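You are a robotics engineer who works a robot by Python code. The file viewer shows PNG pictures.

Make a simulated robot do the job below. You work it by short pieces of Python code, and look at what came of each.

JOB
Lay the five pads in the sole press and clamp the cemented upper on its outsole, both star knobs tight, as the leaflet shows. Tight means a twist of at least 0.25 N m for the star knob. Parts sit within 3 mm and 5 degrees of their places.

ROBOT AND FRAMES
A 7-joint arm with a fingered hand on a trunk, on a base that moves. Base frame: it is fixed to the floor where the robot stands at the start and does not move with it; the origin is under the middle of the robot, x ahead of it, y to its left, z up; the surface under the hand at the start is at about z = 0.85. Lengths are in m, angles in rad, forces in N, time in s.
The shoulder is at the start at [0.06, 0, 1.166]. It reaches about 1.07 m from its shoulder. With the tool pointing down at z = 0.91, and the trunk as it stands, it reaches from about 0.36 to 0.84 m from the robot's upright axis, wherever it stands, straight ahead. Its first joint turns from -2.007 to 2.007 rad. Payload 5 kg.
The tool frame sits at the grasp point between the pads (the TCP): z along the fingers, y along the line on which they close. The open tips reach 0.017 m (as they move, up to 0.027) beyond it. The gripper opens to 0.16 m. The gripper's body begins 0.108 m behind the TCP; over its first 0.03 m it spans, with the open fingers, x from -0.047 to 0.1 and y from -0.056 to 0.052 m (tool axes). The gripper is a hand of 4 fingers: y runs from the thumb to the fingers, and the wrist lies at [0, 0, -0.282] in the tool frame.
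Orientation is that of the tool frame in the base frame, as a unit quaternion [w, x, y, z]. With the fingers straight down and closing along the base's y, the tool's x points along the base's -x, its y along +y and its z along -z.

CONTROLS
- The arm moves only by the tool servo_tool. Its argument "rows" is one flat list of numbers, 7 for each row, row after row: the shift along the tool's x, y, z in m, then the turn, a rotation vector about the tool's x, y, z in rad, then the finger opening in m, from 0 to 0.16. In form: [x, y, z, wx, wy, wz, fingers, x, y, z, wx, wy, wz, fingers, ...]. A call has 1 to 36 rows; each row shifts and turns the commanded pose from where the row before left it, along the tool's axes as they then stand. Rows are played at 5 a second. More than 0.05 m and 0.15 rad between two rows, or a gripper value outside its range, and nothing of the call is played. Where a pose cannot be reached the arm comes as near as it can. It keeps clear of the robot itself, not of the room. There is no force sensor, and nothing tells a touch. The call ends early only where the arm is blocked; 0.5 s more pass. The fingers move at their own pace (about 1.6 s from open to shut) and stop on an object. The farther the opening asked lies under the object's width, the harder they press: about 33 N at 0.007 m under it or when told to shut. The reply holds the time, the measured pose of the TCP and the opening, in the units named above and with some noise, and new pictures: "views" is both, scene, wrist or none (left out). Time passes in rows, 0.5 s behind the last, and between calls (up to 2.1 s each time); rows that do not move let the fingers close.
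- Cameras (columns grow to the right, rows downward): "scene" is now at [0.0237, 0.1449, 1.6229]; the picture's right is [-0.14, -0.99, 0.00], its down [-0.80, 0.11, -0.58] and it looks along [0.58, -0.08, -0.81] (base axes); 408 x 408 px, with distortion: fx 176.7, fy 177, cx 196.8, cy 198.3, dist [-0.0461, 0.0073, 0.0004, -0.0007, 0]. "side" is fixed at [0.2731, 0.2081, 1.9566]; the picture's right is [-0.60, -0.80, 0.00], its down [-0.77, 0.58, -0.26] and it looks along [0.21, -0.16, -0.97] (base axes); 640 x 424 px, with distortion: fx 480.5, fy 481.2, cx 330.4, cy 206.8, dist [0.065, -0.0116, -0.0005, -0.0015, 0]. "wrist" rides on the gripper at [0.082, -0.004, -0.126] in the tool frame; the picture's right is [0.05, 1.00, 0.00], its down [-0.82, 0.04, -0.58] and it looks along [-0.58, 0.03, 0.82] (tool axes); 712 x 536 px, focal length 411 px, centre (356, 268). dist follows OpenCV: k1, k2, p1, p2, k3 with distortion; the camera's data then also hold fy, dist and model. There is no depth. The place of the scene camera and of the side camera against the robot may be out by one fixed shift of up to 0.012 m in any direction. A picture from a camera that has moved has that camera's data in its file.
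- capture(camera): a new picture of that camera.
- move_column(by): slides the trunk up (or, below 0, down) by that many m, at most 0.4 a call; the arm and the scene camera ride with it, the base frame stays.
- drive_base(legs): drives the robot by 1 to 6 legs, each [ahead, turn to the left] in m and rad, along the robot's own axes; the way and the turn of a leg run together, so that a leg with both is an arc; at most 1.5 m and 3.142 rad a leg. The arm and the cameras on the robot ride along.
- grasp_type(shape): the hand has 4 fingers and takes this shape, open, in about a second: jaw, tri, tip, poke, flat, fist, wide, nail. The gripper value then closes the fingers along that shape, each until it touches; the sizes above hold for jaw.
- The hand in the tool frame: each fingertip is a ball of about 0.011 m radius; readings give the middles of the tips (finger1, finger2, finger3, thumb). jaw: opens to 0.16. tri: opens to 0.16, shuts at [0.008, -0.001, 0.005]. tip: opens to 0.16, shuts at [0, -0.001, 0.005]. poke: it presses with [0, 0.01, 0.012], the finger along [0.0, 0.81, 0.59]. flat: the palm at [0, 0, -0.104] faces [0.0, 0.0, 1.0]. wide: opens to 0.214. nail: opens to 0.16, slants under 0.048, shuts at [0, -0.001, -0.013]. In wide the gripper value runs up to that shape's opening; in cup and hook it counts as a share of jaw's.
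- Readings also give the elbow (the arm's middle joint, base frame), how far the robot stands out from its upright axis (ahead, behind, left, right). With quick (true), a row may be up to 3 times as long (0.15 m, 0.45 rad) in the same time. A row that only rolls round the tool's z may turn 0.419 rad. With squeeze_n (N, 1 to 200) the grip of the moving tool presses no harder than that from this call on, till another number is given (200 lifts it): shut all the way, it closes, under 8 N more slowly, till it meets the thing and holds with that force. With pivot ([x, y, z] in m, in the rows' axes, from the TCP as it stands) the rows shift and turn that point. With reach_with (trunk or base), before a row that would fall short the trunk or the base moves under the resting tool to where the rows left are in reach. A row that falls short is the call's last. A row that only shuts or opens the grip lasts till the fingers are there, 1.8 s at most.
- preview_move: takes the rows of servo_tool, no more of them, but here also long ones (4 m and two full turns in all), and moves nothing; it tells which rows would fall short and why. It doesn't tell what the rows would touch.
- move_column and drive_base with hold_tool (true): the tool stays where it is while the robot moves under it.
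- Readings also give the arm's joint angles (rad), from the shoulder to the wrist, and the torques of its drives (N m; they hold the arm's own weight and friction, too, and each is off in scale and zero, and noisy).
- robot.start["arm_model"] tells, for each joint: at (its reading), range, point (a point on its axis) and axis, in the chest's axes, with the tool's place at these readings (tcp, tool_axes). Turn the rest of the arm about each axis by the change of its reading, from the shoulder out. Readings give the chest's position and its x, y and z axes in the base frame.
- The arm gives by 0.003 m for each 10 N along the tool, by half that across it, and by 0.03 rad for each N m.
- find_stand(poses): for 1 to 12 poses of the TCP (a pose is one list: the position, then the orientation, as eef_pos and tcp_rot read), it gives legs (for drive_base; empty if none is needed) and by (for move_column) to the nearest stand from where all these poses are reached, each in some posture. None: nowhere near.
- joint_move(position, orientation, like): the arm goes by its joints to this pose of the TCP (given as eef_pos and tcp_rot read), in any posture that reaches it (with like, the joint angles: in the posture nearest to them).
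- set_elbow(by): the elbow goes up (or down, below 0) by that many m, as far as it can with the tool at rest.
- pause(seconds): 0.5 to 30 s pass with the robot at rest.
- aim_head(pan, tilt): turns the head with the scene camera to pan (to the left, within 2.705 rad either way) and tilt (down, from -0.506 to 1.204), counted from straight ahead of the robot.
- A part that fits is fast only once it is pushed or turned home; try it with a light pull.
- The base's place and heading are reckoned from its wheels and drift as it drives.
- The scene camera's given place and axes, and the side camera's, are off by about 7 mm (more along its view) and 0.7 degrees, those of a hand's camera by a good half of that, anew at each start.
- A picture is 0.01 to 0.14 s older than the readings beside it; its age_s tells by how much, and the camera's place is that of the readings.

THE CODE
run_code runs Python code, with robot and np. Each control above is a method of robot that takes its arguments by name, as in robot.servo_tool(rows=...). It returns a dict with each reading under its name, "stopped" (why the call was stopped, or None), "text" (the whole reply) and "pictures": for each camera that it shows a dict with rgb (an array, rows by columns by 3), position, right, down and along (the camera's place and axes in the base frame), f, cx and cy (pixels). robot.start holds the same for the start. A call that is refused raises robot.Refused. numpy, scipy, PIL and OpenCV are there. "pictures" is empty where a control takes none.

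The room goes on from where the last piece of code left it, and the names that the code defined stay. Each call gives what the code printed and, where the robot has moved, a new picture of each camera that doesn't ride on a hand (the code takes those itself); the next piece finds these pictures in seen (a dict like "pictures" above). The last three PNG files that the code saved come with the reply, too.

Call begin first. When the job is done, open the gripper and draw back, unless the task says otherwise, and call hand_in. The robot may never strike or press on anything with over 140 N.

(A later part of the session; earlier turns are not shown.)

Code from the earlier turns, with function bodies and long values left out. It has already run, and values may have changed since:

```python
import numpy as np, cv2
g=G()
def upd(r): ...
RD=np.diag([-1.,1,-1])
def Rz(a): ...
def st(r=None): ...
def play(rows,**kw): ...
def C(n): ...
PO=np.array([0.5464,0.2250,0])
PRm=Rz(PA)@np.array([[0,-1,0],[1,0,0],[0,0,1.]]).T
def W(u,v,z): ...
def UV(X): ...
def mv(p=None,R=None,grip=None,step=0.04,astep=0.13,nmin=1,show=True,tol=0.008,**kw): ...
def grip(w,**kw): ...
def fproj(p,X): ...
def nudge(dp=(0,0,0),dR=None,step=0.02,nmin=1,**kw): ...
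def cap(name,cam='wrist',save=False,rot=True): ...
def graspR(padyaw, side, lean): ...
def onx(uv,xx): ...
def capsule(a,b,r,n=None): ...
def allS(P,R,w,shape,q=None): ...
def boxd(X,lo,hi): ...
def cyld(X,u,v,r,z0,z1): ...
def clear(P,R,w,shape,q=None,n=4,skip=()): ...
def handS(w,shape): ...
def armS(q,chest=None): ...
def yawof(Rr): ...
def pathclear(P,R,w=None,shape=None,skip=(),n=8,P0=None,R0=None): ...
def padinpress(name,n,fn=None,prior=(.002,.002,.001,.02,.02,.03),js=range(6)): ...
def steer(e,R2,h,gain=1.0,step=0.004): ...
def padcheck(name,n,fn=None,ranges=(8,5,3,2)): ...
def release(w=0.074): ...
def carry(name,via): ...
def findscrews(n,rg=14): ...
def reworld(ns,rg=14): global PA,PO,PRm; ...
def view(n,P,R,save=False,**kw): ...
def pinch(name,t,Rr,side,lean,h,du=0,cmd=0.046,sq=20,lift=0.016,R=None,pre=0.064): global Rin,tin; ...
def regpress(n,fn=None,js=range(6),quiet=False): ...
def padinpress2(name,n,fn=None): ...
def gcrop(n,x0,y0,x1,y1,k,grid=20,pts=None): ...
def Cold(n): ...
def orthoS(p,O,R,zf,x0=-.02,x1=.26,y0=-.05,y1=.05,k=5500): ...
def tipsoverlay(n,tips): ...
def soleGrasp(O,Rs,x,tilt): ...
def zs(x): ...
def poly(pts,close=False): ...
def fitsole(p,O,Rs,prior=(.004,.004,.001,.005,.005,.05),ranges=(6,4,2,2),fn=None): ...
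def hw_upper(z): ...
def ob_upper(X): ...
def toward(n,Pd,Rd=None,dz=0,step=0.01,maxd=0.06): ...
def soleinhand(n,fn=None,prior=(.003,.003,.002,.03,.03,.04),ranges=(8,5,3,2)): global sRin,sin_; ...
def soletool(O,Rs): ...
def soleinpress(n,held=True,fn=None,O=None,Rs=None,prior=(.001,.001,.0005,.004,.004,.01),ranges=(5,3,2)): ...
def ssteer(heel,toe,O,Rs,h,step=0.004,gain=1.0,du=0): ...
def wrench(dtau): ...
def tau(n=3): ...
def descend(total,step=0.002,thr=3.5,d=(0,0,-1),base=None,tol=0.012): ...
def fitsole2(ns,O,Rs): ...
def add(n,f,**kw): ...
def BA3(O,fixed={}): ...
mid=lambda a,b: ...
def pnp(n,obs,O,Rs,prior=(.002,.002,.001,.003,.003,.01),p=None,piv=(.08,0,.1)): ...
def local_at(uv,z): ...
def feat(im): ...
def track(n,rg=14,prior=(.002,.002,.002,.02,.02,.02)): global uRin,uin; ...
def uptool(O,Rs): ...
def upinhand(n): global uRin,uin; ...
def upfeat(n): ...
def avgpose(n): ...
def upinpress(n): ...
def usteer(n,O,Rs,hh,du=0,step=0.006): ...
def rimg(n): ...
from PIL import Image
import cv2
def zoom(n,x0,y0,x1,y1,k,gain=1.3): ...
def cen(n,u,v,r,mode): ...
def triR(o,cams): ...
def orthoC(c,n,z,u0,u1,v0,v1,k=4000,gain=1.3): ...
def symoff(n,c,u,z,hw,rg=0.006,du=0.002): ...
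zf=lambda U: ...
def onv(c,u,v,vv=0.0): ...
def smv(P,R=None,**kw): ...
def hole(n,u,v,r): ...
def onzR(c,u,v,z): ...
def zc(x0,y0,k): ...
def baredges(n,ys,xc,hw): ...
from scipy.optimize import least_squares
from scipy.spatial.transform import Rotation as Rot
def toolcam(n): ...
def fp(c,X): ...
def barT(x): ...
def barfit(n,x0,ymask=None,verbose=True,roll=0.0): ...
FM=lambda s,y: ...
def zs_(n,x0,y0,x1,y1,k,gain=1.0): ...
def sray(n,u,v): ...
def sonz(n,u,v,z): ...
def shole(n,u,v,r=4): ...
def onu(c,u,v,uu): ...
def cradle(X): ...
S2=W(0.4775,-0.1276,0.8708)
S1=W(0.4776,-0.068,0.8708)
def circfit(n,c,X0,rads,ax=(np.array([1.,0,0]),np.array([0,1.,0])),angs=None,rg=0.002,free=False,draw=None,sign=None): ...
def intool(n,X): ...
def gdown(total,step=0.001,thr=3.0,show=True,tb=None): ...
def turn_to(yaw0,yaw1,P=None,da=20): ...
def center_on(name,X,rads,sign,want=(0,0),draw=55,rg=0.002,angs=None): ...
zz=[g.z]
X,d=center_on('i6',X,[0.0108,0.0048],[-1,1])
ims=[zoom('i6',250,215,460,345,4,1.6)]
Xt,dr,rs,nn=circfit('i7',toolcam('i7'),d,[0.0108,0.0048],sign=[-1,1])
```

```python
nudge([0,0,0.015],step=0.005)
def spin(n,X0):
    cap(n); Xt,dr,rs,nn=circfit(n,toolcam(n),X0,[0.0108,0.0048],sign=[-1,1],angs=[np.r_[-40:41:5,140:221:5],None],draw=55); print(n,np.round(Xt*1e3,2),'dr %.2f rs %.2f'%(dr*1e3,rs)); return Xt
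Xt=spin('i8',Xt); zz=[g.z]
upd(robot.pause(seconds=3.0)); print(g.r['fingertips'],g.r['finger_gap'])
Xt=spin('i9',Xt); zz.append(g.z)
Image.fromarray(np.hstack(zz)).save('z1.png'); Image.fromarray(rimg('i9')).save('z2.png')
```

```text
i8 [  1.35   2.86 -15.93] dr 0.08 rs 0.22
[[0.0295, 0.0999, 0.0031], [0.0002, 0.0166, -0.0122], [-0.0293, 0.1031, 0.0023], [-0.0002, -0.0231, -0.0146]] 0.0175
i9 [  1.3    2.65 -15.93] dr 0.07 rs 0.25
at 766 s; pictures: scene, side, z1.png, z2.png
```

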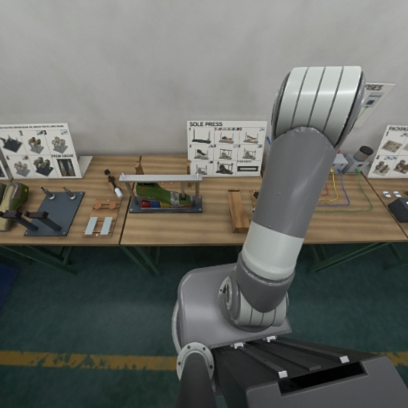

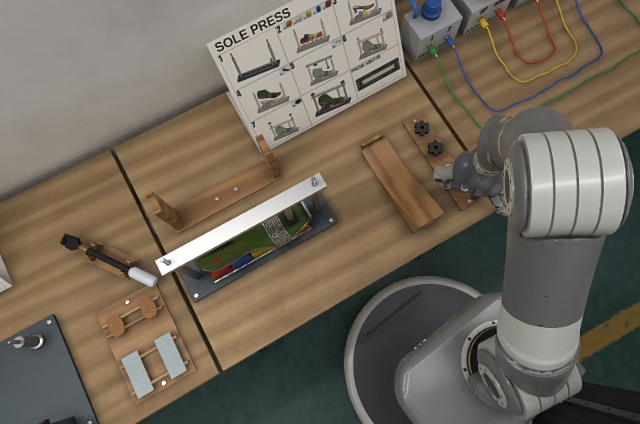

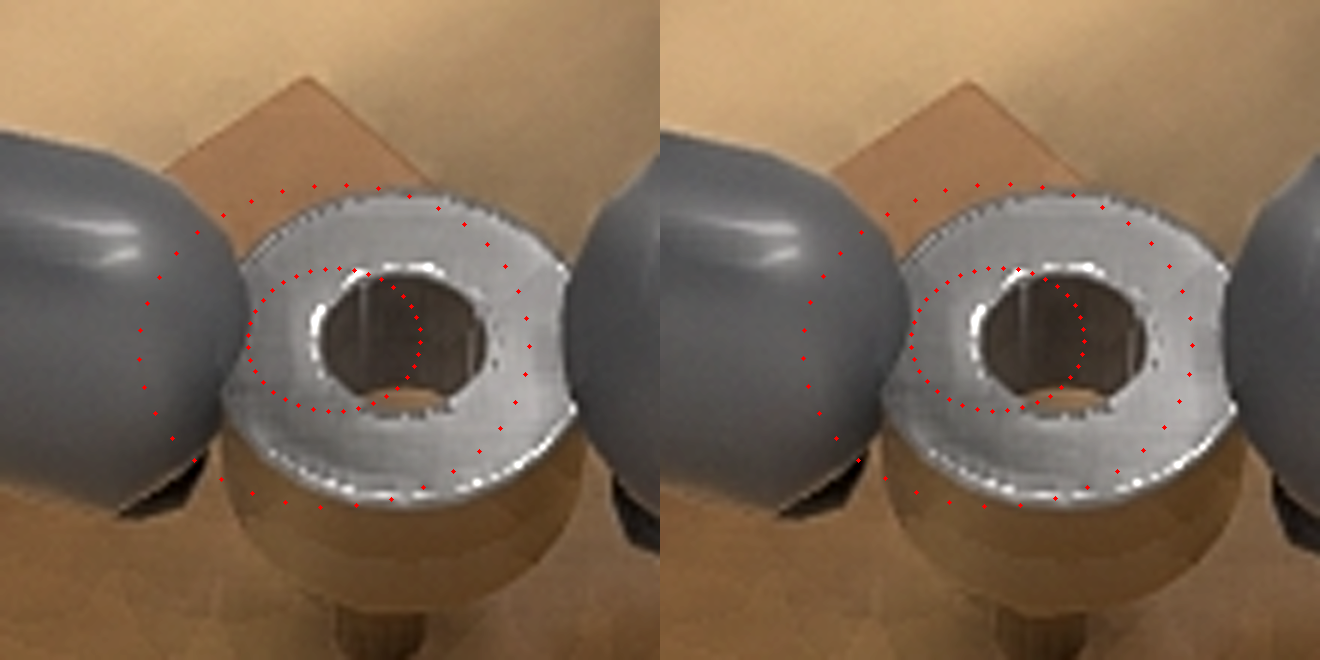

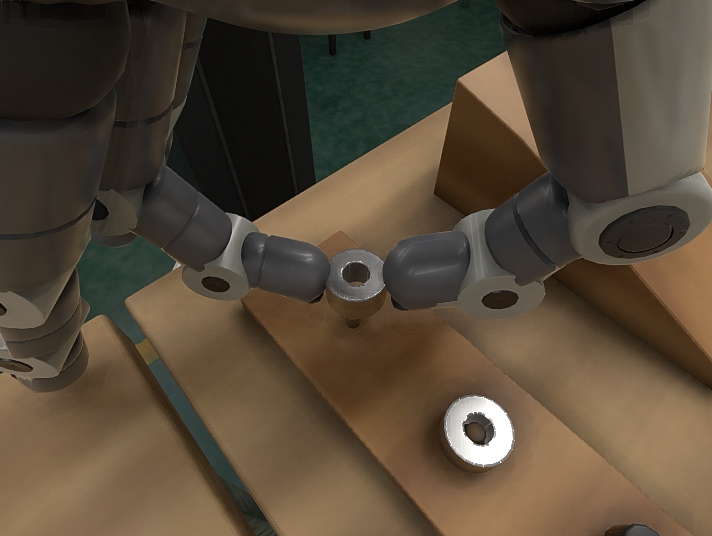

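```python
def spfit(n,x0,draw=True,zfix=None):
    # x: top centre (tool), tilt rx, ry
    c=toolcam(n); im=cv2.GaussianBlur(g.pics[n]['rgb'].astype('f4'),(0,0),0.6)
    arcs=[(0.0108,0,np.r_[-50:51:5,130:231:5]),(0.0048,0,np.r_[0:360:10]),(0.0108,0.0118,np.r_[-55:56:5])]
    def pts(x,r,h,A):
        Rm=Rot.from_rotvec([x[3],x[4],0]).as_matrix(); A=np.radians(A); r=np.atleast_1d(r)
        return x[:3]+np.stack([r*np.cos(A),r*np.sin(A),np.full(np.broadcast(r,A).shape,h)],-1)@Rm.T
    x=np.array(x0,float)
    for rr in (0.0015,0.0008,0.0005):
        ob=[]
        for k,(r,h,A) in enumerate(arcs):
            for a in A:
                s=np.linspace(r-rr,r+rr,25); px=np.array(fproj(c,pts(x,s,h,np.full(25,a))))[:,:2].astype('f4')
                v=cv2.remap(im,px[None,:,0],px[None,:,1],cv2.INTER_CUBIC)[0]; gr=np.gradient(v,axis=0)
                gm=-gr[:,2] if k==0 else gr[:,2] if k==1 else np.linalg.norm(gr,axis=1)
                i=np.argmax(gm)
                if 0<i<24: nn=px[-1]-px[0]; ob.append((k,a,px[i],nn/np.linalg.norm(nn)))
        def res(x):
            r_=[]
            for k,(r,h,A) in enumerate(arcs):
                o=[q for q in ob if q[0]==k]
                if not o: continue
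                p=np.array(fproj(c,pts(x,np.full(len(o),r),h,np.array([q[1] for q in o]))))[:,:2]
                r_+=list(((p-np.array([q[2] for q in o]))*np.array([q[3] for q in o])).sum(1))
            if zfix is not None: r_.append((x[2]-zfix)*1e4)
            return np.array(r_)
        s_=least_squares(res,x,loss='soft_l1',f_scale=0.4,x_scale=[1e-3]*3+[.03]*2); x=s_.x
    print(n,'top',np.round(x[:3]*1e3,2),'tilt deg',np.round(np.degrees(x[3:]),1),'res %.2f'%np.median(np.abs(s_.fun)))
    if draw:
        p=fp(c,x[:3])[0].astype(int); k=6; h_=55; x0_,y0_=p[0]-h_,p[1]-h_+8; z=zoom(n,x0_,y0_,x0_+2*h_,y0_+2*h_,k,1.4)
        for r,h,A in arcs:
            for q in fp(c,pts(x,np.full(len(A),r),h,A)): cv2.circle(z,(int((q[0]-x0_+.5)*k),int((q[1]-y0_+.5)*k)),2,(255,0,0),-1)
        g.z=z
    return x
xs=spfit('i9',[0.0008,-0.0008,-0.0148,0,0],zfix=-0.0148); zz=[g.z]
xs_=spfit('i9',xs)
mv(np.r_[g.cp[:2],1.0],g.cR,step=0.02,show=False)
mv(W(0.40,-0.10,1.14),Rz(-165)@RD,step=0.025,astep=0.12,show=False)
mv(W(0.25,-0.03,1.15),Rz(-97.41)@RD,step=0.025,astep=0.12,show=False)
mv(W(0.1565,0.0,1.15),Rz(-97.41)@RD,step=0.02,show=False)
mv(W(0.1565,0.0,1.126),Rz(-97.41)@RD,step=0.01,show=False); st(); print(g.r['fingertips'])
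cap('j1',save=True); xs=spfit('j1',xs,zfix=-0.0148); zz.append(g.z)
Image.fromarray(np.hstack(zz)).save('z1.png')
```

```text
i9 top [  0.46  -0.87 -14.77] tilt deg [-0.4  2.9] res 0.34
i9 top [ -0.42  -0.84 -13.33] tilt deg [-0.1  2.3] res 0.27
t 776.2 pos [0.5266 0.0691 1.1259] err(mm) [-0.5  0.2 -0.1] rot err(deg) [ 0.1  0.2 -0.1] gap 0.0166 stop None 
  q [-0.45, 0.169, -0.34, 1.855, -0.309, 1.332, -0.154] tau [-0.53, -20.48, 0.36, -9.82, 0.02, -0.21, 0.08] elb [0.1589, 0.037, 1.5412] chestz 1.1654
[[0.03, 0.1059, -0.001], [0.0002, 0.0166, -0.0122], [-0.0298, 0.1061, -0.0011], [0.0005, -0.0241, -0.0143]]
j1 top [  1.37  -1.27 -14.75] tilt deg [-1.4  2.7] res 0.48
at 776 s; pictures: scene, side, j1.png, z1.png
```

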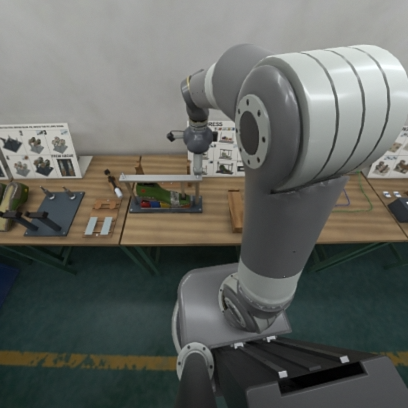

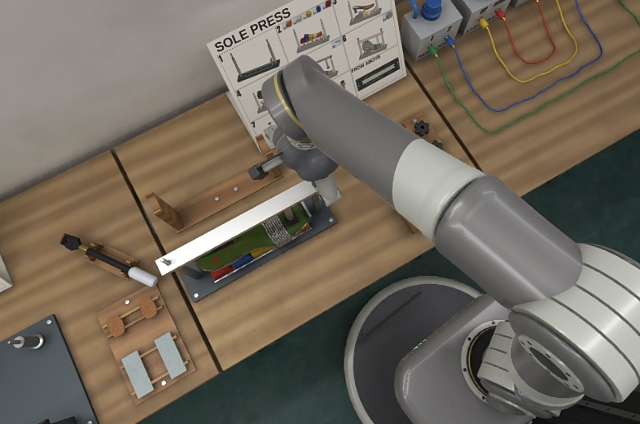

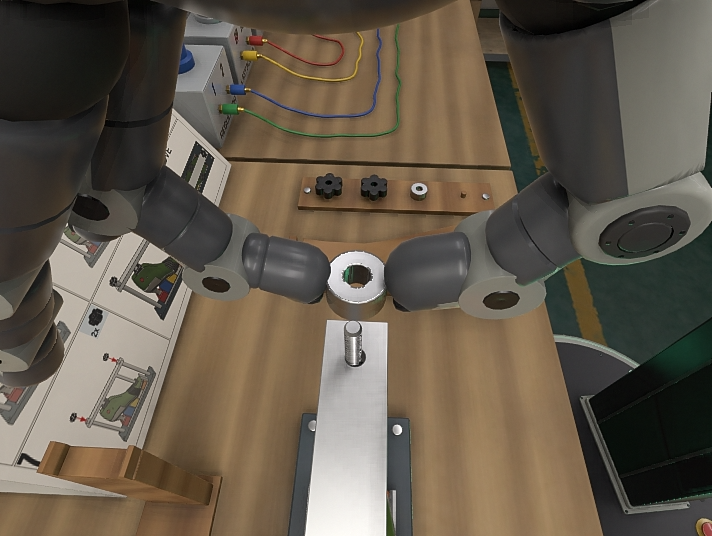

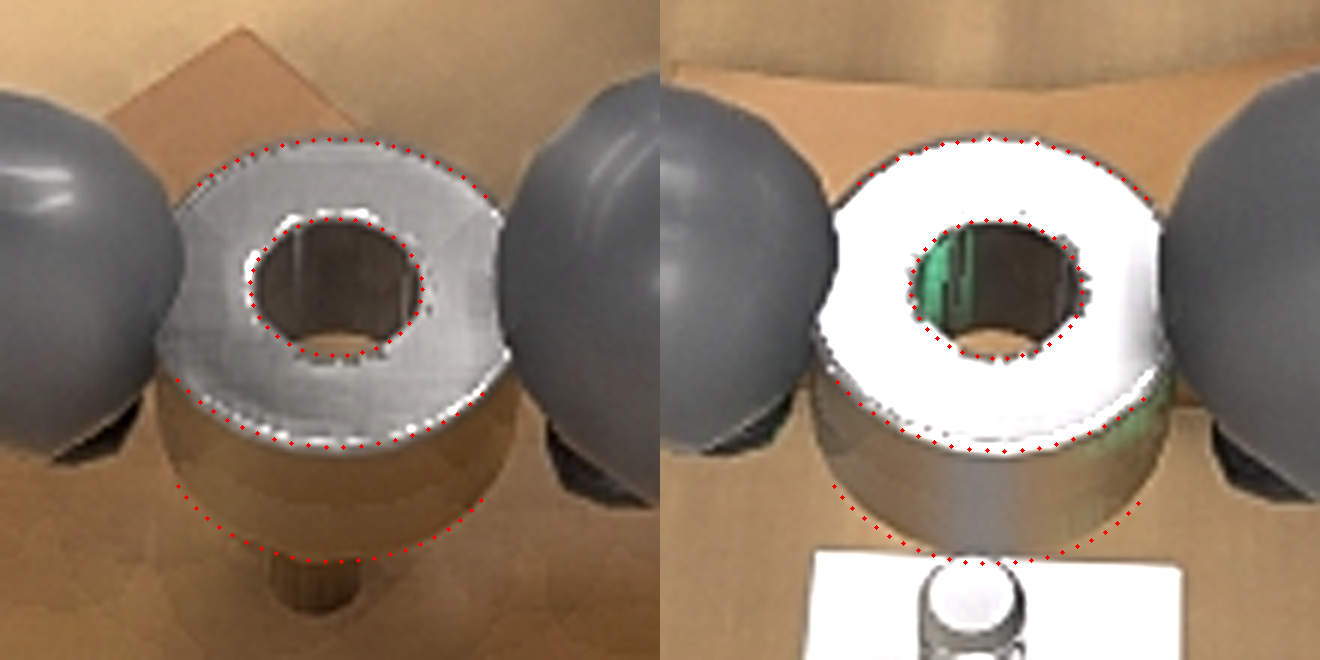

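```python
def studfit(n,u,z=1.0968,X0=None):
    c=C(n); X=W(u,0,z) if X0 is None else X0
    p=fp(c,X)[0]; im=rimg(n).astype('f4').mean(2)
    X,dr,rs,nn=circfit(n,c,X,[0.0029],draw=25,sign=[-1],rg=0.002)
    d=intool(n,X); print('stud',np.round(UV(X)*1e3,1),'dr %.2f rs %.2f'%(dr*1e3,rs),'in tool',np.round(d*1e3,1),'px',np.round(fp(c,X)[0],1)); return X,d
X,d=studfit('j1',0.1565,X0=PO*[1,1,0]+PRm@onzR(C('j1'),352.4,327,1.0968)); Image.fromarray(g.z).save('z1.png')
off=d[:2]-np.array([0.0008,-0.0012]); print(off)
nudge(g.cR@np.r_[off,0])
mv(np.r_[g.cp[:2],1.100],g.cR,step=0.007,show=False)
cap('j2'); xs=spfit('j2',xs,zfix=-0.0148); zz=[g.z]
print(gdown(0.014,0.002,2.5))
cap('j3'); xs=spfit('j3',xs,zfix=-0.0148); zz.append(g.z)
Image.fromarray(np.hstack(zz)).save('z2.png')
```

```text
stud [ 155.4    1.  1096.8] dr 0.04 rs 0.04 in tool [-1.5  0.7 28.6] px [352.5 326.7]
[-0.0023  0.0019]
j2 top [  1.33  -1.25 -14.71] tilt deg [-2.9  2.1] res 0.57
0 1098.0 1098.1 [ 0.08  0.18  0.15  0.03  0.05 -0.05  0.01] [-0.3 -0.2  0.5]
1 1096.0 1095.7 [ 0.19  0.2   0.04 -0.11  0.03 -0.05  0.01] [-0.7  0.   0.2]
2 1094.0 1094.2 [ 0.26  0.03  0.03  0.04  0.01 -0.04  0.01] [-0.1  0.2  0.3]
3 1092.0 1093.3 [ 0.15 -0.11  0.02  0.02  0.01 -0.03  0.  ] [0.1 0.1 0. ]
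4 1090.0 1089.7 [ 0.16 -0.09  0.17  0.09  0.05 -0.02  0.03] [ 0.3 -0.1  0.2]
5 1088.0 1089.1 [ 0.18 -0.2   0.08  0.11  0.07 -0.06 -0.  ] [0.4 0.1 0.3]
6 1086.0 1085.7 [-0.13 -0.41  0.07  0.04 -0.    0.02  0.01] [ 0.8 -0.1 -0.4]
False
j3 top [  1.38  -1.23 -14.71] tilt deg [0.2 2.1] res 0.46
at 785 s; pictures: scene, side, z1.png, z2.png
```

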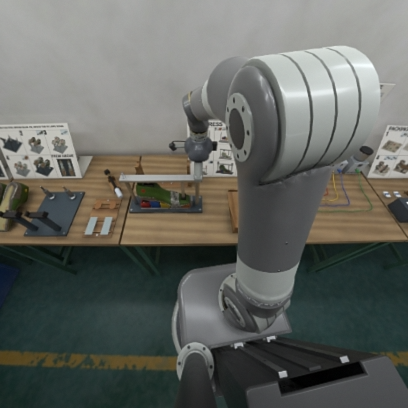

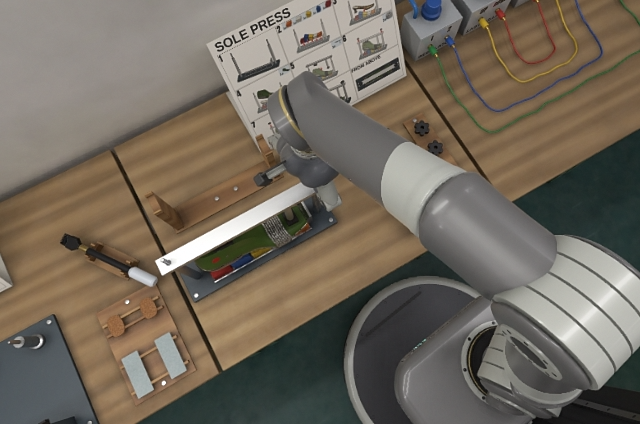

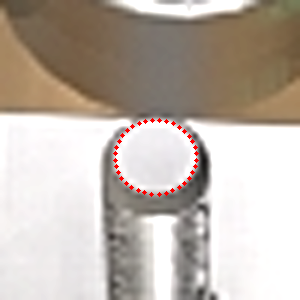

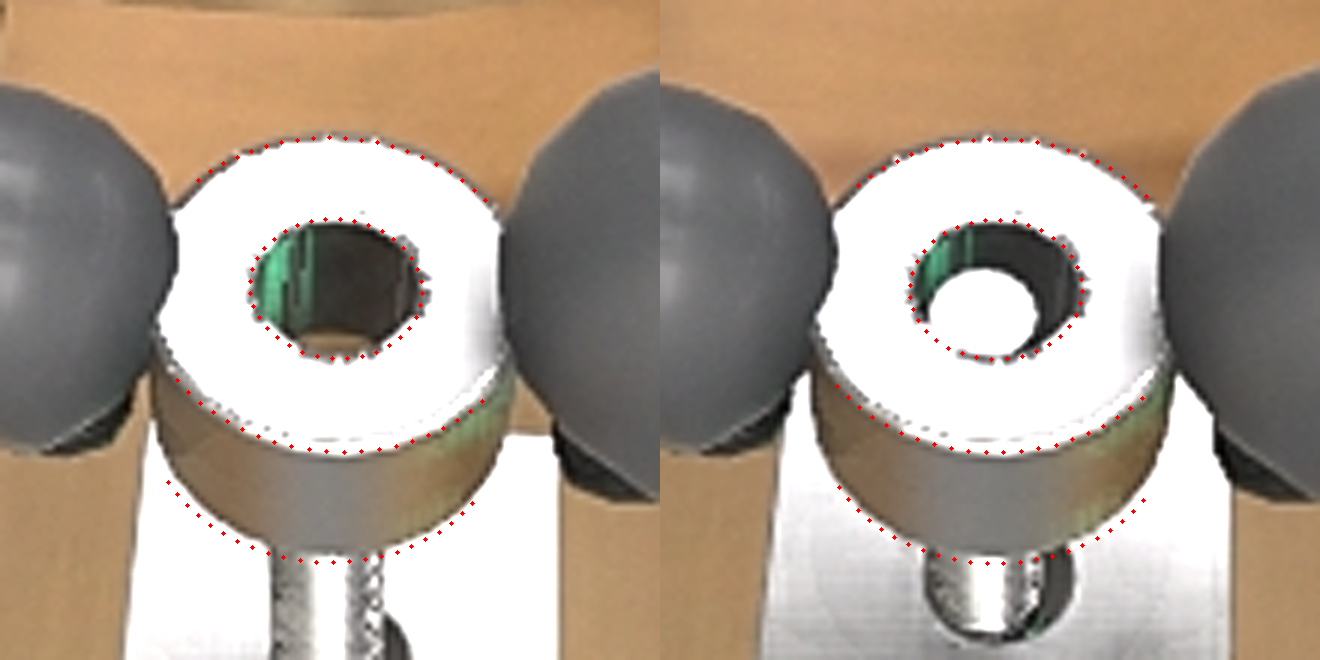

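```python
nudge(g.cR@np.array([0,0.0006,0]))
mv(np.r_[g.cp[:2],1.068],g.cR,step=0.003,show=False)
print(gdown(0.010,0.001,2.0))
cap('j4'); xs=spfit('j4',xs,zfix=-0.0148); zz=[g.z]
play([[0,0,0,0,0,0,0.02]]*2+[[0,0,0,0,0,0,0.026]]*2+[[0,0,0,0,0,0,0.036]]*2,squeeze_n=200); g.grip=0.036
nudge([0,0,0.05],step=0.01); st()
cap('j5',save=True)
Image.fromarray(np.hstack(zz+[zoom('j5',300,280,410,390,6,1.0)])).save('z2.png')
```

```text
0 1067.0 1067.8 [ 0.1  -0.54 -0.09  0.11 -0.01 -0.16 -0.01] [0.9 0.3 0.1]
1 1066.0 1065.3 [ 0.16  0.07 -0.17  0.04  0.03 -0.12 -0.02] [-0.2  0.4  0.6]
2 1065.0 1064.6 [ 0.15 -0.31 -0.13 -0.17  0.06 -0.02 -0.03] [-0.   0.3 -0.4]
3 1064.0 1063.6 [ 0.18 -0.12  0.13  0.25  0.05 -0.05 -0.02] [0.6 0.1 0.5]
4 1063.0 1063.6 [ 0.06  0.27 -0.01  0.2   0.06 -0.03 -0.03] [-0.2  0.1  0.8]
5 1062.0 1064.8 [-0.18  1.13  0.28  0.77  0.09 -0.04 -0.  ] [-0.2 -0.4  2.6]
True
j4 top [  1.7   -1.26 -14.78] tilt deg [0.9 1.4] res 0.55
t 796.1 pos [0.5294 0.0662 1.1111] err(mm) [ 0.2 -0.1 -0.9] rot err(deg) [ 0.1  0.1 -0.1] gap 0.0353 stop None 
  q [-0.487, 0.188, -0.391, 1.873, -0.276, 1.292, -0.162] tau [0.26, -19.28, 0.07, -10.08, -0.07, -0.09, 0.02] elb [0.1652, 0.0385, 1.5419] chestz 1.1648
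at 796 s; pictures: scene, side, j5.png, z2.png
```

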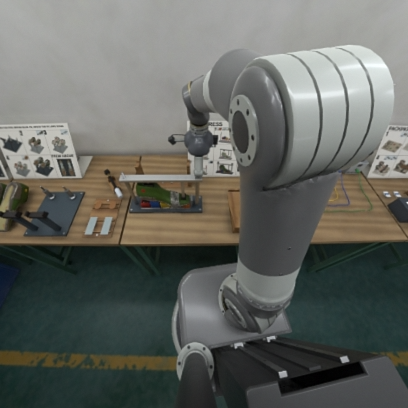

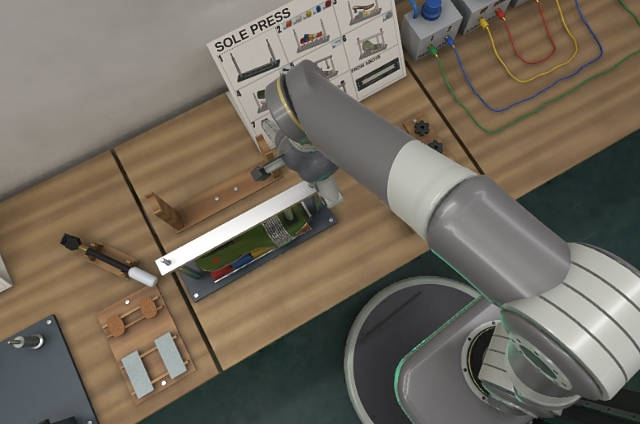

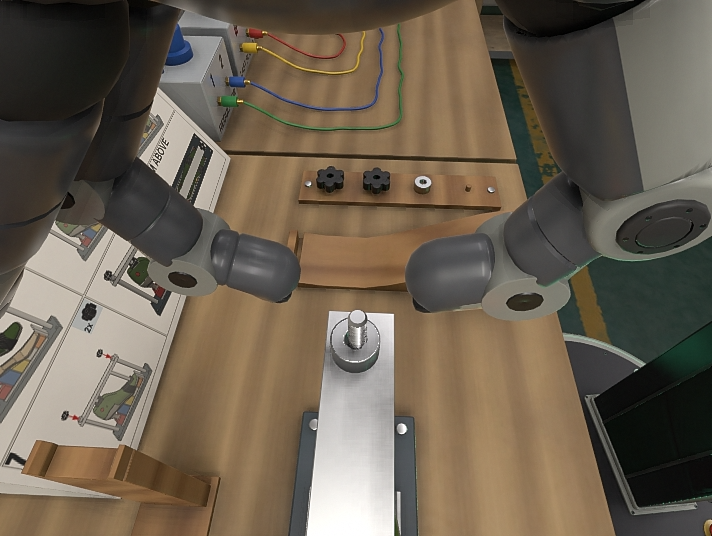

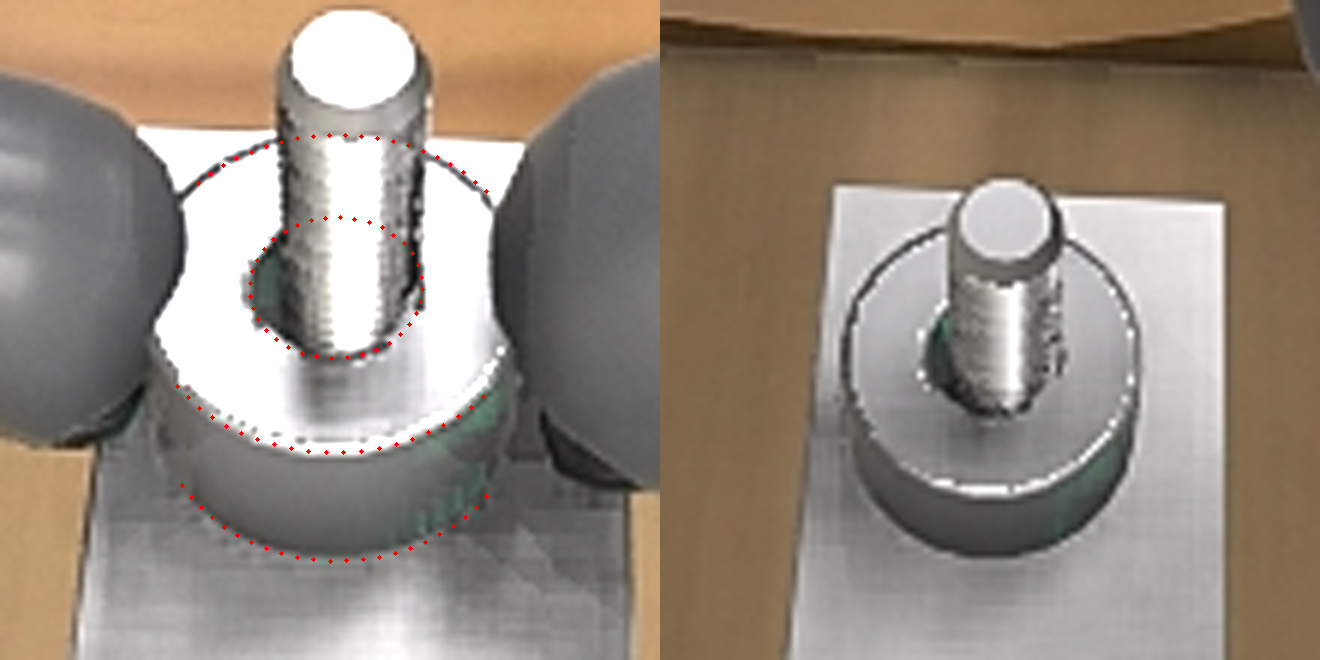

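```python
c=C('g3'); print([np.round(onzR(c,*p,0.852),3).tolist() for p in [(175,239),(300,245),(350,240),(368,222),(372,150)]])
mv(W(0.1565,0,1.15),g.cR,step=0.02,show=False)
mv(W(0.30,-0.04,1.14),Rz(-130)@RD,step=0.035,show=False)
mv(W(0.45,-0.07,1.0),Rz(-200)@RD,step=0.035,show=False)
mv(S1+[0,0,0.06],Rz(-232.41)@RD,step=0.035,show=False); st()
grip(0.034)
mv(S1+[0,0,0.02],g.cR,step=0.02,show=False)
cap('k1',save=True)
X,d=center_on('k1',S1+PRm@np.array([0.001,-0.001,0]),[0.0108,0.0048],[-1,1],rg=0.003); zz=[g.z]
Image.fromarray(np.hstack(zz)).save('z1.png')
```

```text
[[0.609, 0.121, 0.852], [0.607, 0.013, 0.852], [0.616, -0.029, 0.852], [0.641, -0.044, 0.852], [0.771, -0.045, 0.852]]
t 803.2 pos [ 0.4185 -0.2392  0.9322] err(mm) [0.3 1.5 1.4] rot err(deg) [ 0.1  0.1 -0.1] gap 0.0353 stop None 
  q [-0.08, 0.48, -0.768, 2.168, 0.318, 0.803, 1.23] tau [0.12, -19.68, -2.97, -6.61, -0.13, -0.06, 0.02] elb [0.2678, -0.0101, 1.496] chestz 1.1649
gap 0.0348 [[0.0299, 0.1239, -0.0141], [-0.0005, 0.0278, -0.0127], [-0.0297, 0.1254, -0.0147], [-0.0001, -0.0298, -0.014]]
k1 [478.7 -67.1 870.8] dr -0.13 rs 0.21 82 in tool [ 0.7  2.9 21.1]
at 805 s; pictures: scene, side, k1.png, z1.png
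```

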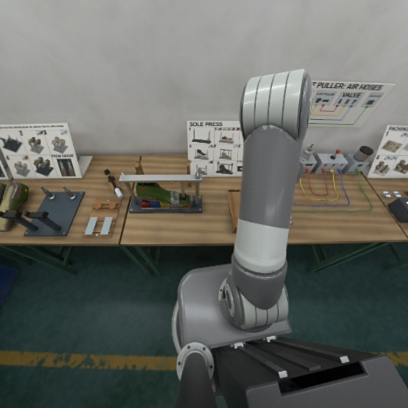

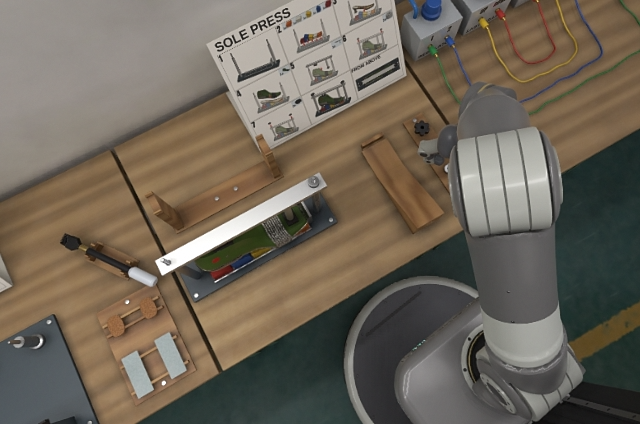

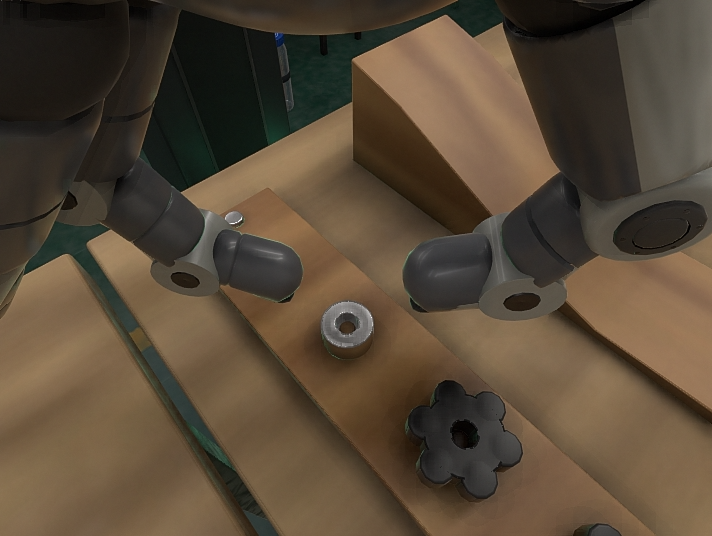

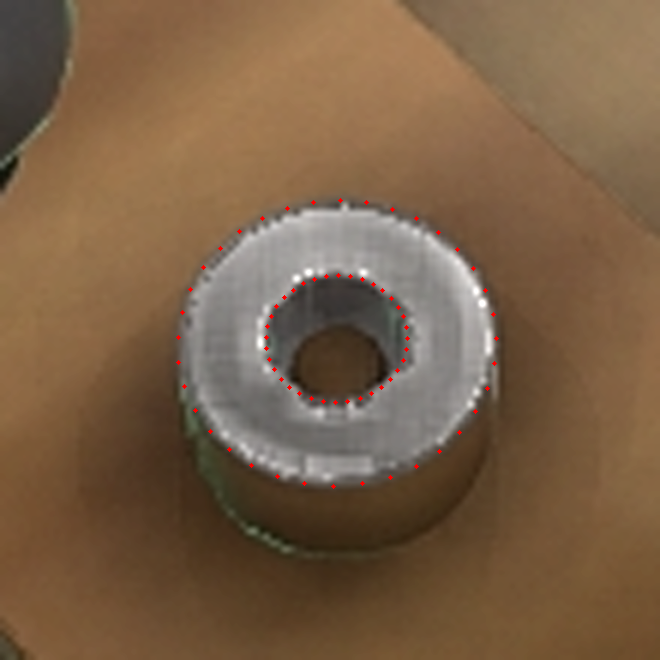

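```python
nudge(g.cR@np.array([d[0]+0.0005,d[1]-0.0003,0]))
mv(np.r_[g.cp[:2],0.864],g.cR,step=0.005,show=False)
X,d=center_on('k2',X,[0.0108,0.0048],[-1,1])
nudge(g.cR@np.array([0.7*(d[0]-0.0004),0.9*(d[1]-0.0003),0]))
mv(np.r_[g.cp[:2],0.860],g.cR,step=0.003,show=False)
print(gdown(0.008,0.001,2.2))
X,d=center_on('k3',X,[0.0108,0.0048],[-1,1]); print(fp(C('k3'),X))
Image.fromarray(zoom('k3',200,200,520,360,4,1.6)).save('z2.png')
```

```text
k2 [479.7 -68.  870.8] dr -0.15 rs 0.11 86 in tool [ 0.1 -1.3 -6.1]
0 859.0 860.6 [-0.08  0.24 -0.19 -0.13 -0.04  0.05  0.01] [-0.3  0.4 -0.1]
1 858.0 858.8 [ 0.15  0.3  -0.02 -0.13 -0.    0.01 -0.01] [-0.4  0.6  0.6]
2 857.0 858.4 [ 0.   -0.3  -0.12 -0.26 -0.02  0.02 -0.01] [-0.2  0.2 -1. ]
3 856.0 858.1 [-0.02 -0.24 -0.11 -0.09 -0.02  0.01 -0.03] [ 0.1  0.  -0.8]
4 855.0 856.3 [ 0.17  0.97  0.26  0.49 -0.1   0.11 -0.01] [0.  0.3 1.9]
5 854.0 856.1 [ 0.1   2.55  0.53  0.75 -0.02 -0.11  0.01] [-0.7  1.   6.5]
True
k3 [479.2 -67.  870.8] dr -0.14 rs 0.11 88 in tool [ -0.2   0.2 -14.4]
[[352.4323 272.0634]]
at 813 s; pictures: scene, side, z2.png
```

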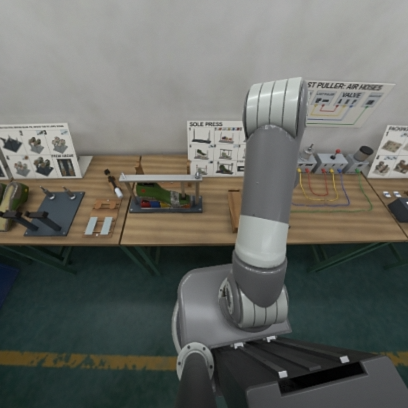

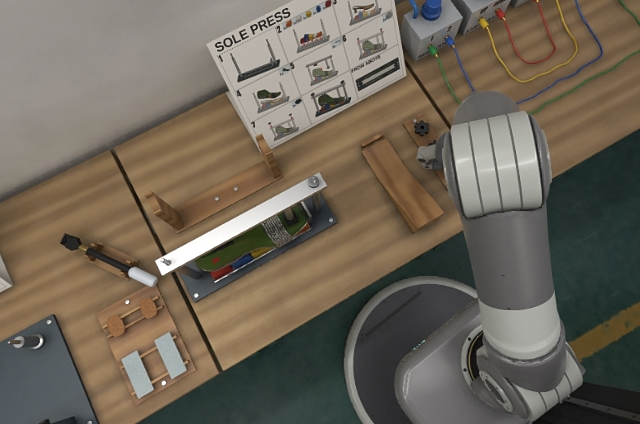

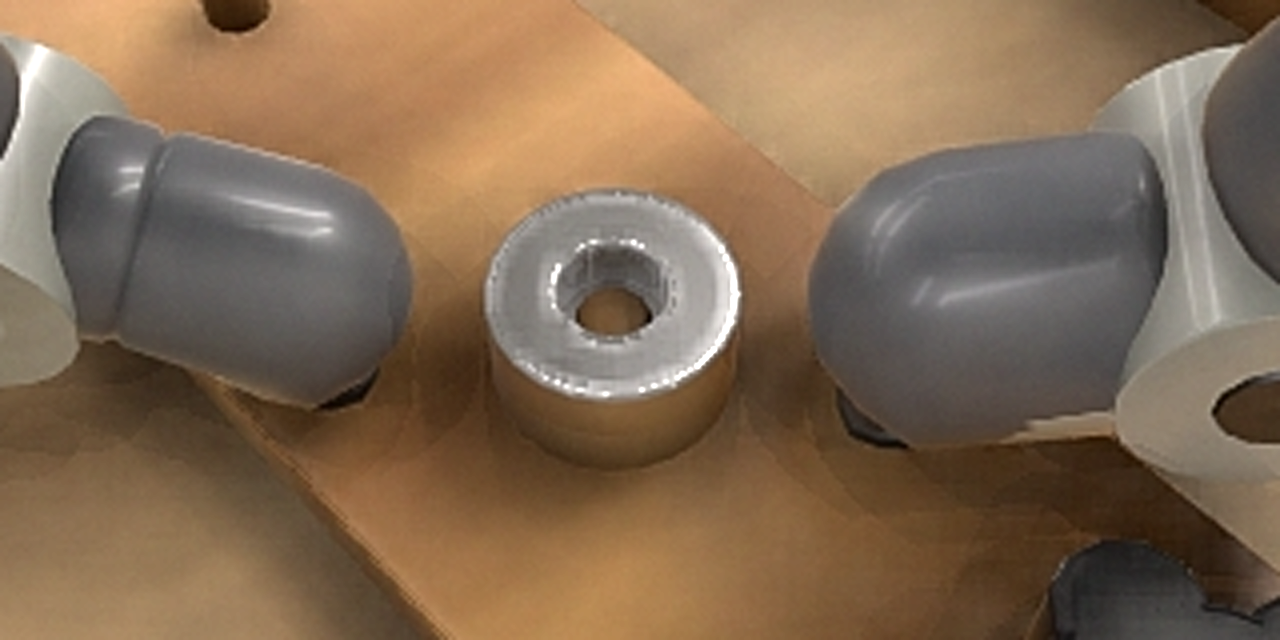

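```python
nudge([0,0,0.0013])
rows=[[0,0,0,0,0,0,0.008]]*4+[[0,0,-0.002,0,0,0,0.008]]+[[0,0,-0.004,0,0,0,0.008]]*4
play(rows,squeeze_n=8); g.grip=0.008; g.cp=g.cp+np.array([0,0,0.018])
st(); print(g.r['fingertips'])
cap('k4',save=True); xs=spfit('k4',[0.0005,-0.0008,-0.0148,0,0],zfix=-0.0148)
Image.fromarray(g.z).save('z1.png')
```

```text
t 815.9 pos [ 0.4174 -0.2413  0.8737] err(mm) [-0.6  0.9  0.4] rot err(deg) [0.1 0.1 0. ] gap 0.0175 stop None 
  q [0.026, 0.595, -0.651, 2.175, 0.494, 0.672, 1.143] tau [-0.27, -21.77, -3.96, -5.36, -0.13, -0.06, 0.08] elb [0.3068, -0.0294, 1.4713] chestz 1.1649
[[0.0306, 0.0994, 0.0035], [-0.0003, 0.018, -0.0124], [-0.0306, 0.0989, 0.0031], [0.0004, -0.0218, -0.0139]]
k4 top [  0.09  -0.18 -14.72] tilt deg [0.9 2.9] res 0.38
at 816 s; pictures: scene, side, k4.png, z1.png
```

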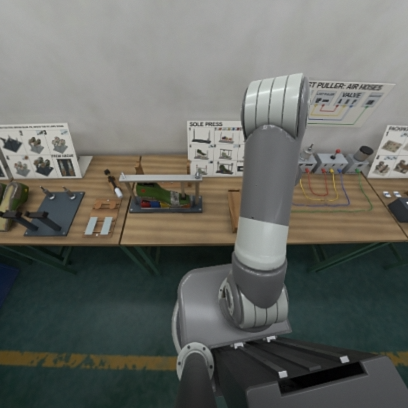

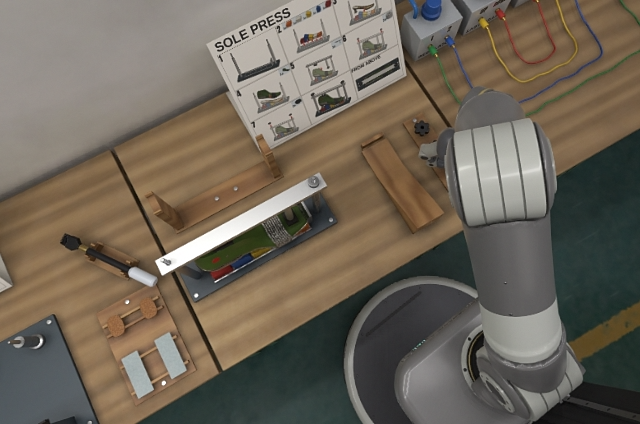

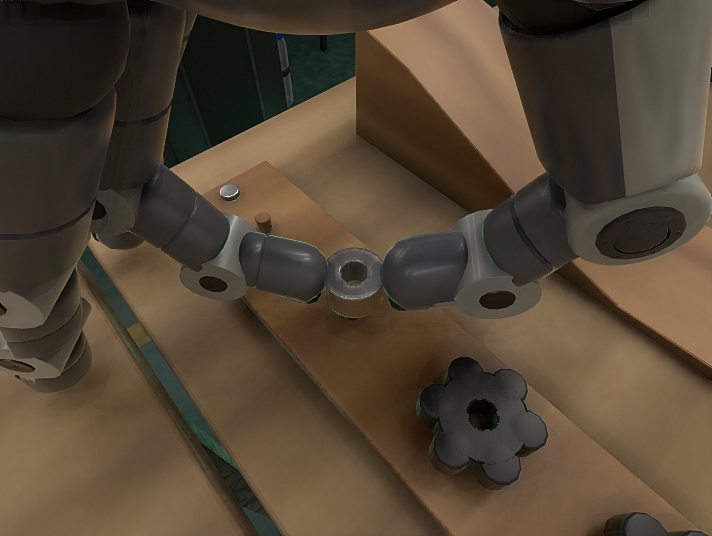

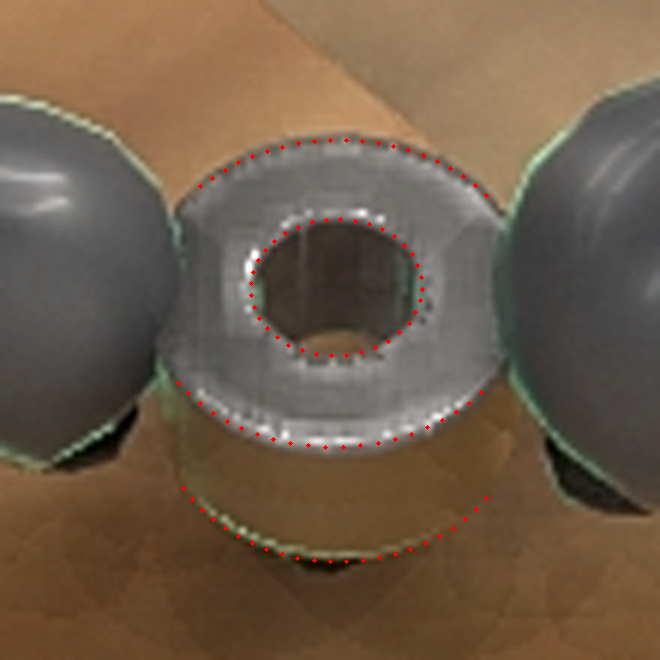

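```python
mv(np.r_[g.cp[:2],1.0],g.cR,step=0.02,show=False)
mv(W(0.38,-0.07,1.15),Rz(-165)@RD,step=0.025,astep=0.12,show=False)
mv(W(0.2,-0.03,1.16),Rz(-97.41)@RD,step=0.025,astep=0.12,show=False)
mv(W(-0.153,0.0,1.16),Rz(-97.41)@RD,step=0.025,show=False)
mv(W(-0.153,0.0,1.128),Rz(-97.41)@RD,step=0.01,show=False); st(); print(g.r['fingertips'])
cap('l1',save=True); xs=spfit('l1',xs,zfix=-0.0148); zz=[g.z]
X,d=studfit('l1',-0.153); Image.fromarray(np.hstack([zz[0],cv2.resize(g.z,(660,660))])).save('z1.png')
```

```text
t 828.2 pos [0.5676 0.376  1.1289] err(mm) [0.6 0.2 0.9] rot err(deg) [ 0.2 -0.  -0.1] gap 0.0174 stop None 
  q [-0.859, 0.583, -0.354, 1.267, -0.264, 1.578, 0.176] tau [0.31, -29.87, -1.51, -10.5, -0.01, -0.17, 0.07] elb [0.2296, 0.1766, 1.4702] chestz 1.1652
[[0.0306, 0.0994, 0.0035], [-0.0003, 0.018, -0.0124], [-0.03, 0.0974, 0.0036], [0.0004, -0.0218, -0.0139]]
l1 top [  0.11  -0.5  -14.26] tilt deg [-2.7  1.4] res 0.52
stud [-153.6    1.2 1096.8] dr 0.08 rs 0.15 in tool [-0.   0.3 32. ] px [353.2 333.3]
at 828 s; pictures: scene, side, l1.png, z1.png
```

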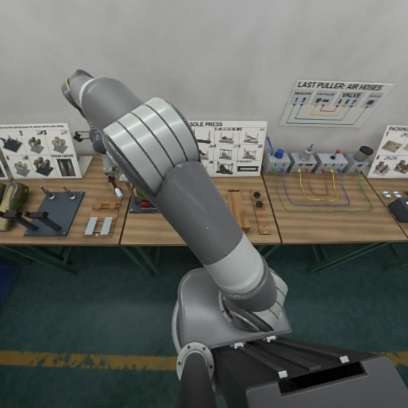

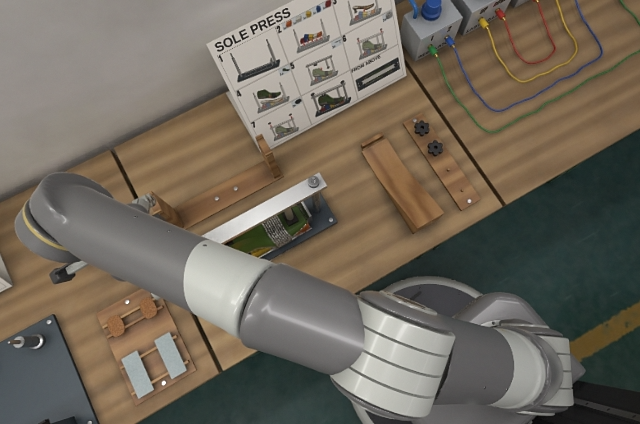

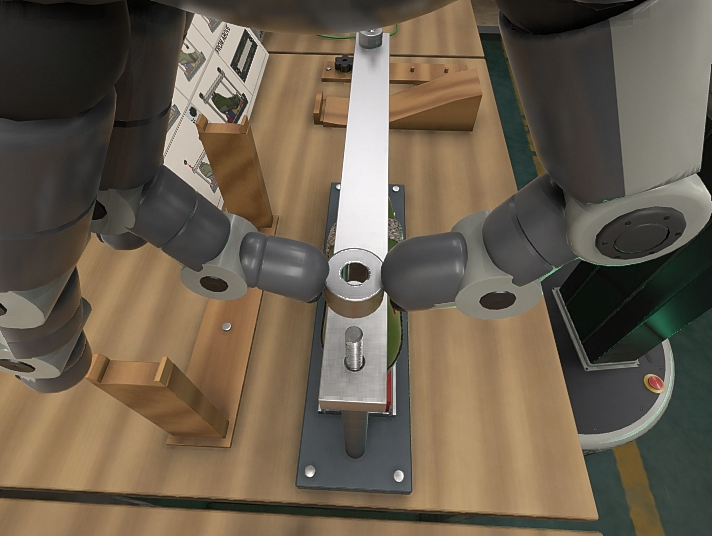

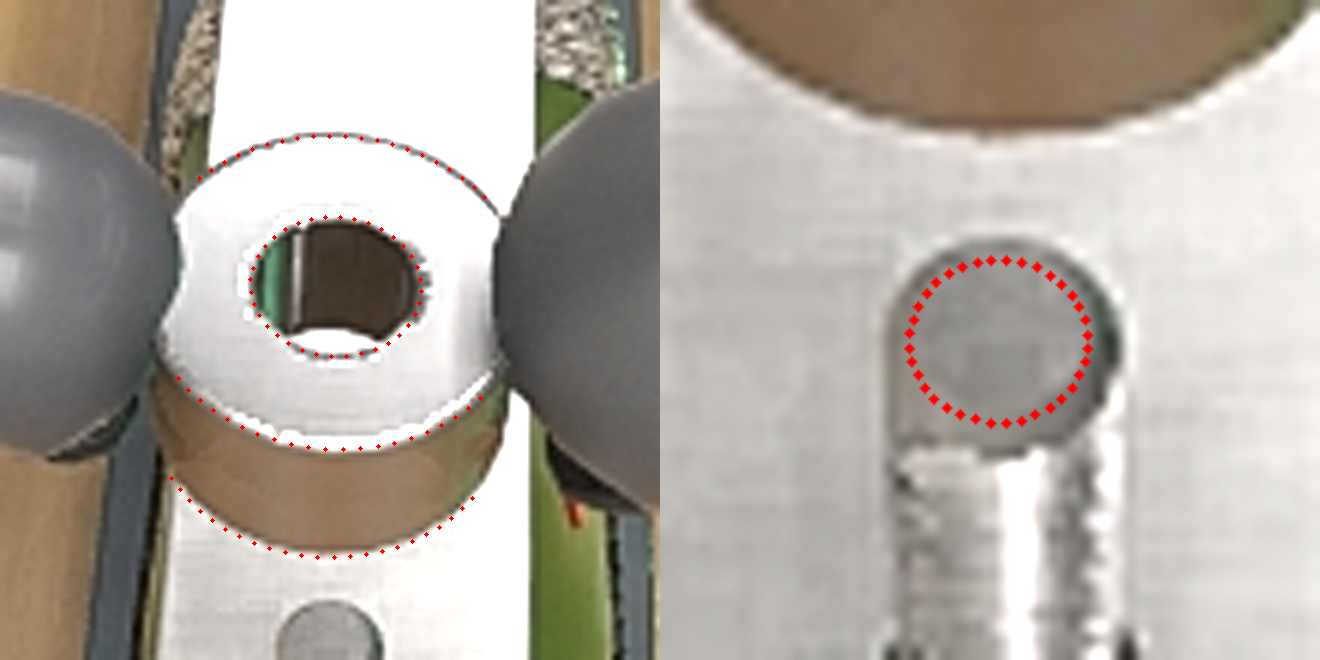

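```python
nudge(g.cR@np.array([0,0.0006,0]))
mv(np.r_[g.cp[:2],1.099],g.cR,step=0.007,show=False)
hit=gdown(0.014,0.002,2.5); print(hit)
cap('l2'); xs=spfit('l2',xs,zfix=-0.0148); Image.fromarray(g.z).save('z1.png')
```

```text
0 1097.0 1096.6 [ 0.02  0.16  0.03  0.11  0.02 -0.05 -0.  ] [-0.   0.   0.4]
1 1095.0 1095.2 [ 0.01  0.31  0.09  0.1   0.01 -0.02 -0.01] [-0.2 -0.2  0.4]
2 1093.0 1093.6 [ 0.12 -0.01  0.03  0.02  0.03  0.02 -0.03] [-0.1  0.1  0. ]
3 1091.0 1091.8 [ 0.18  0.35  0.02  0.02  0.04 -0.05  0.01] [-0.6 -0.2  0.5]
4 1089.0 1091.2 [ 0.07  0.05  0.    0.14  0.02 -0.11  0.01] [0.1 0.2 0.6]
5 1087.0 1087.2 [ 0.13  0.28 -0.05 -0.04  0.02 -0.02 -0.03] [-0.6 -0.2  0.2]
6 1085.0 1084.6 [ 0.02  0.09 -0.13 -0.01 -0.02 -0.1   0.  ] [-0.3 -0.   0.3]
False
l2 top [  0.16  -0.2  -14.64] tilt deg [1. 2.] res 0.42
at 837 s; pictures: scene, side, z1.png
```

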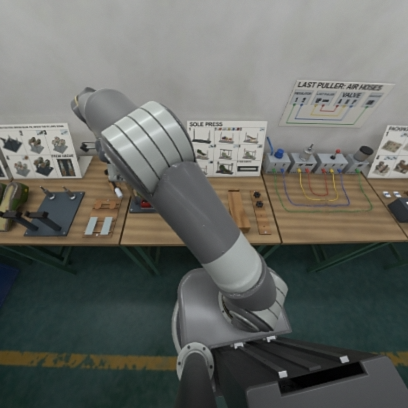

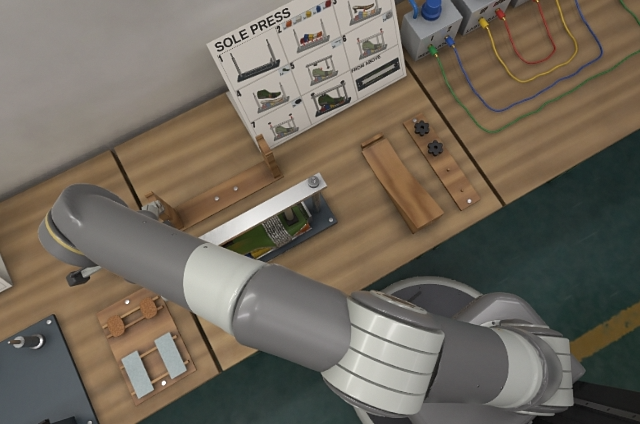

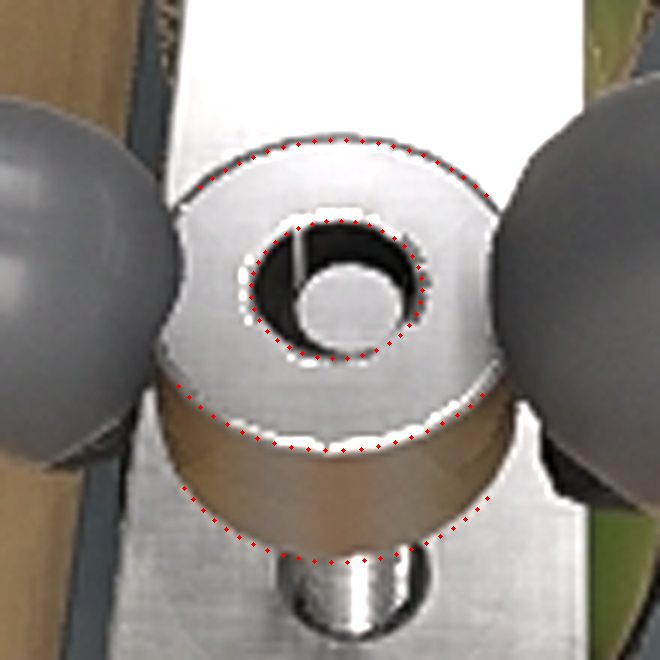

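```python
nudge(g.cR@np.array([0,-0.0008,0]))
mv(np.r_[g.cp[:2],1.067],g.cR,step=0.003,show=False)
print(gdown(0.008,0.001,1.8))
play([[0,0,0,0,0,0,0.02]]*2+[[0,0,0,0,0,0,0.026]]*2+[[0,0,0,0,0,0,0.036]]*2,squeeze_n=200); g.grip=0.036
nudge([0,0,0.06],step=0.01); st()
cap('l3',save=True)
X,d=studfit('l3',-0.153)
Image.fromarray(zoom('l3',300,290,410,430,6,1.0)).save('z2.png')
```

```text
0 1066.0 1067.5 [ 0.16  0.24  0.05  0.05 -0.01 -0.06 -0.01] [-0.3 -0.1  0.4]
1 1065.0 1066.2 [ 0.01  1.01  0.02 -0.39 -0.01  0.01 -0.01] [-2.  -1.5  0.2]
2 1064.0 1065.2 [-0.01  0.16 -0.23 -0.16 -0.07 -0.02 -0.02] [-0.6 -0.2 -0.2]
3 1063.0 1063.8 [ 0.26  0.52 -0.08 -0.18 -0.03  0.03 -0.04] [-1.2 -0.4  0. ]
4 1062.0 1062.5 [ 0.08  1.4   0.36  0.36 -0.01  0.11 -0.06] [-0.9 -0.7  1.3]
5 1061.0 1062.1 [-0.08  3.41  0.52  1.44  0.06  0.   -0.02] [-1.2 -1.   4.8]
True
t 848.7 pos [0.5688 0.3758 1.1221] err(mm) [ 2.  -0.1  1.1] rot err(deg) [ 0.3 -0.  -0.1] gap 0.0361 stop None 
  q [-0.848, 0.586, -0.34, 1.278, -0.262, 1.553, 0.188] tau [0.4, -29.49, -1.41, -10.36, -0.12, -0.1, 0.02] elb [0.2299, 0.1743, 1.4651] chestz 1.1652
stud [-153.7    0.8 1096.8] dr -0.13 rs 0.10 in tool [-0.4 -0.9 24.2] px [356.  324.3]
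at 849 s; pictures: scene, side, l3.png, z2.png
```

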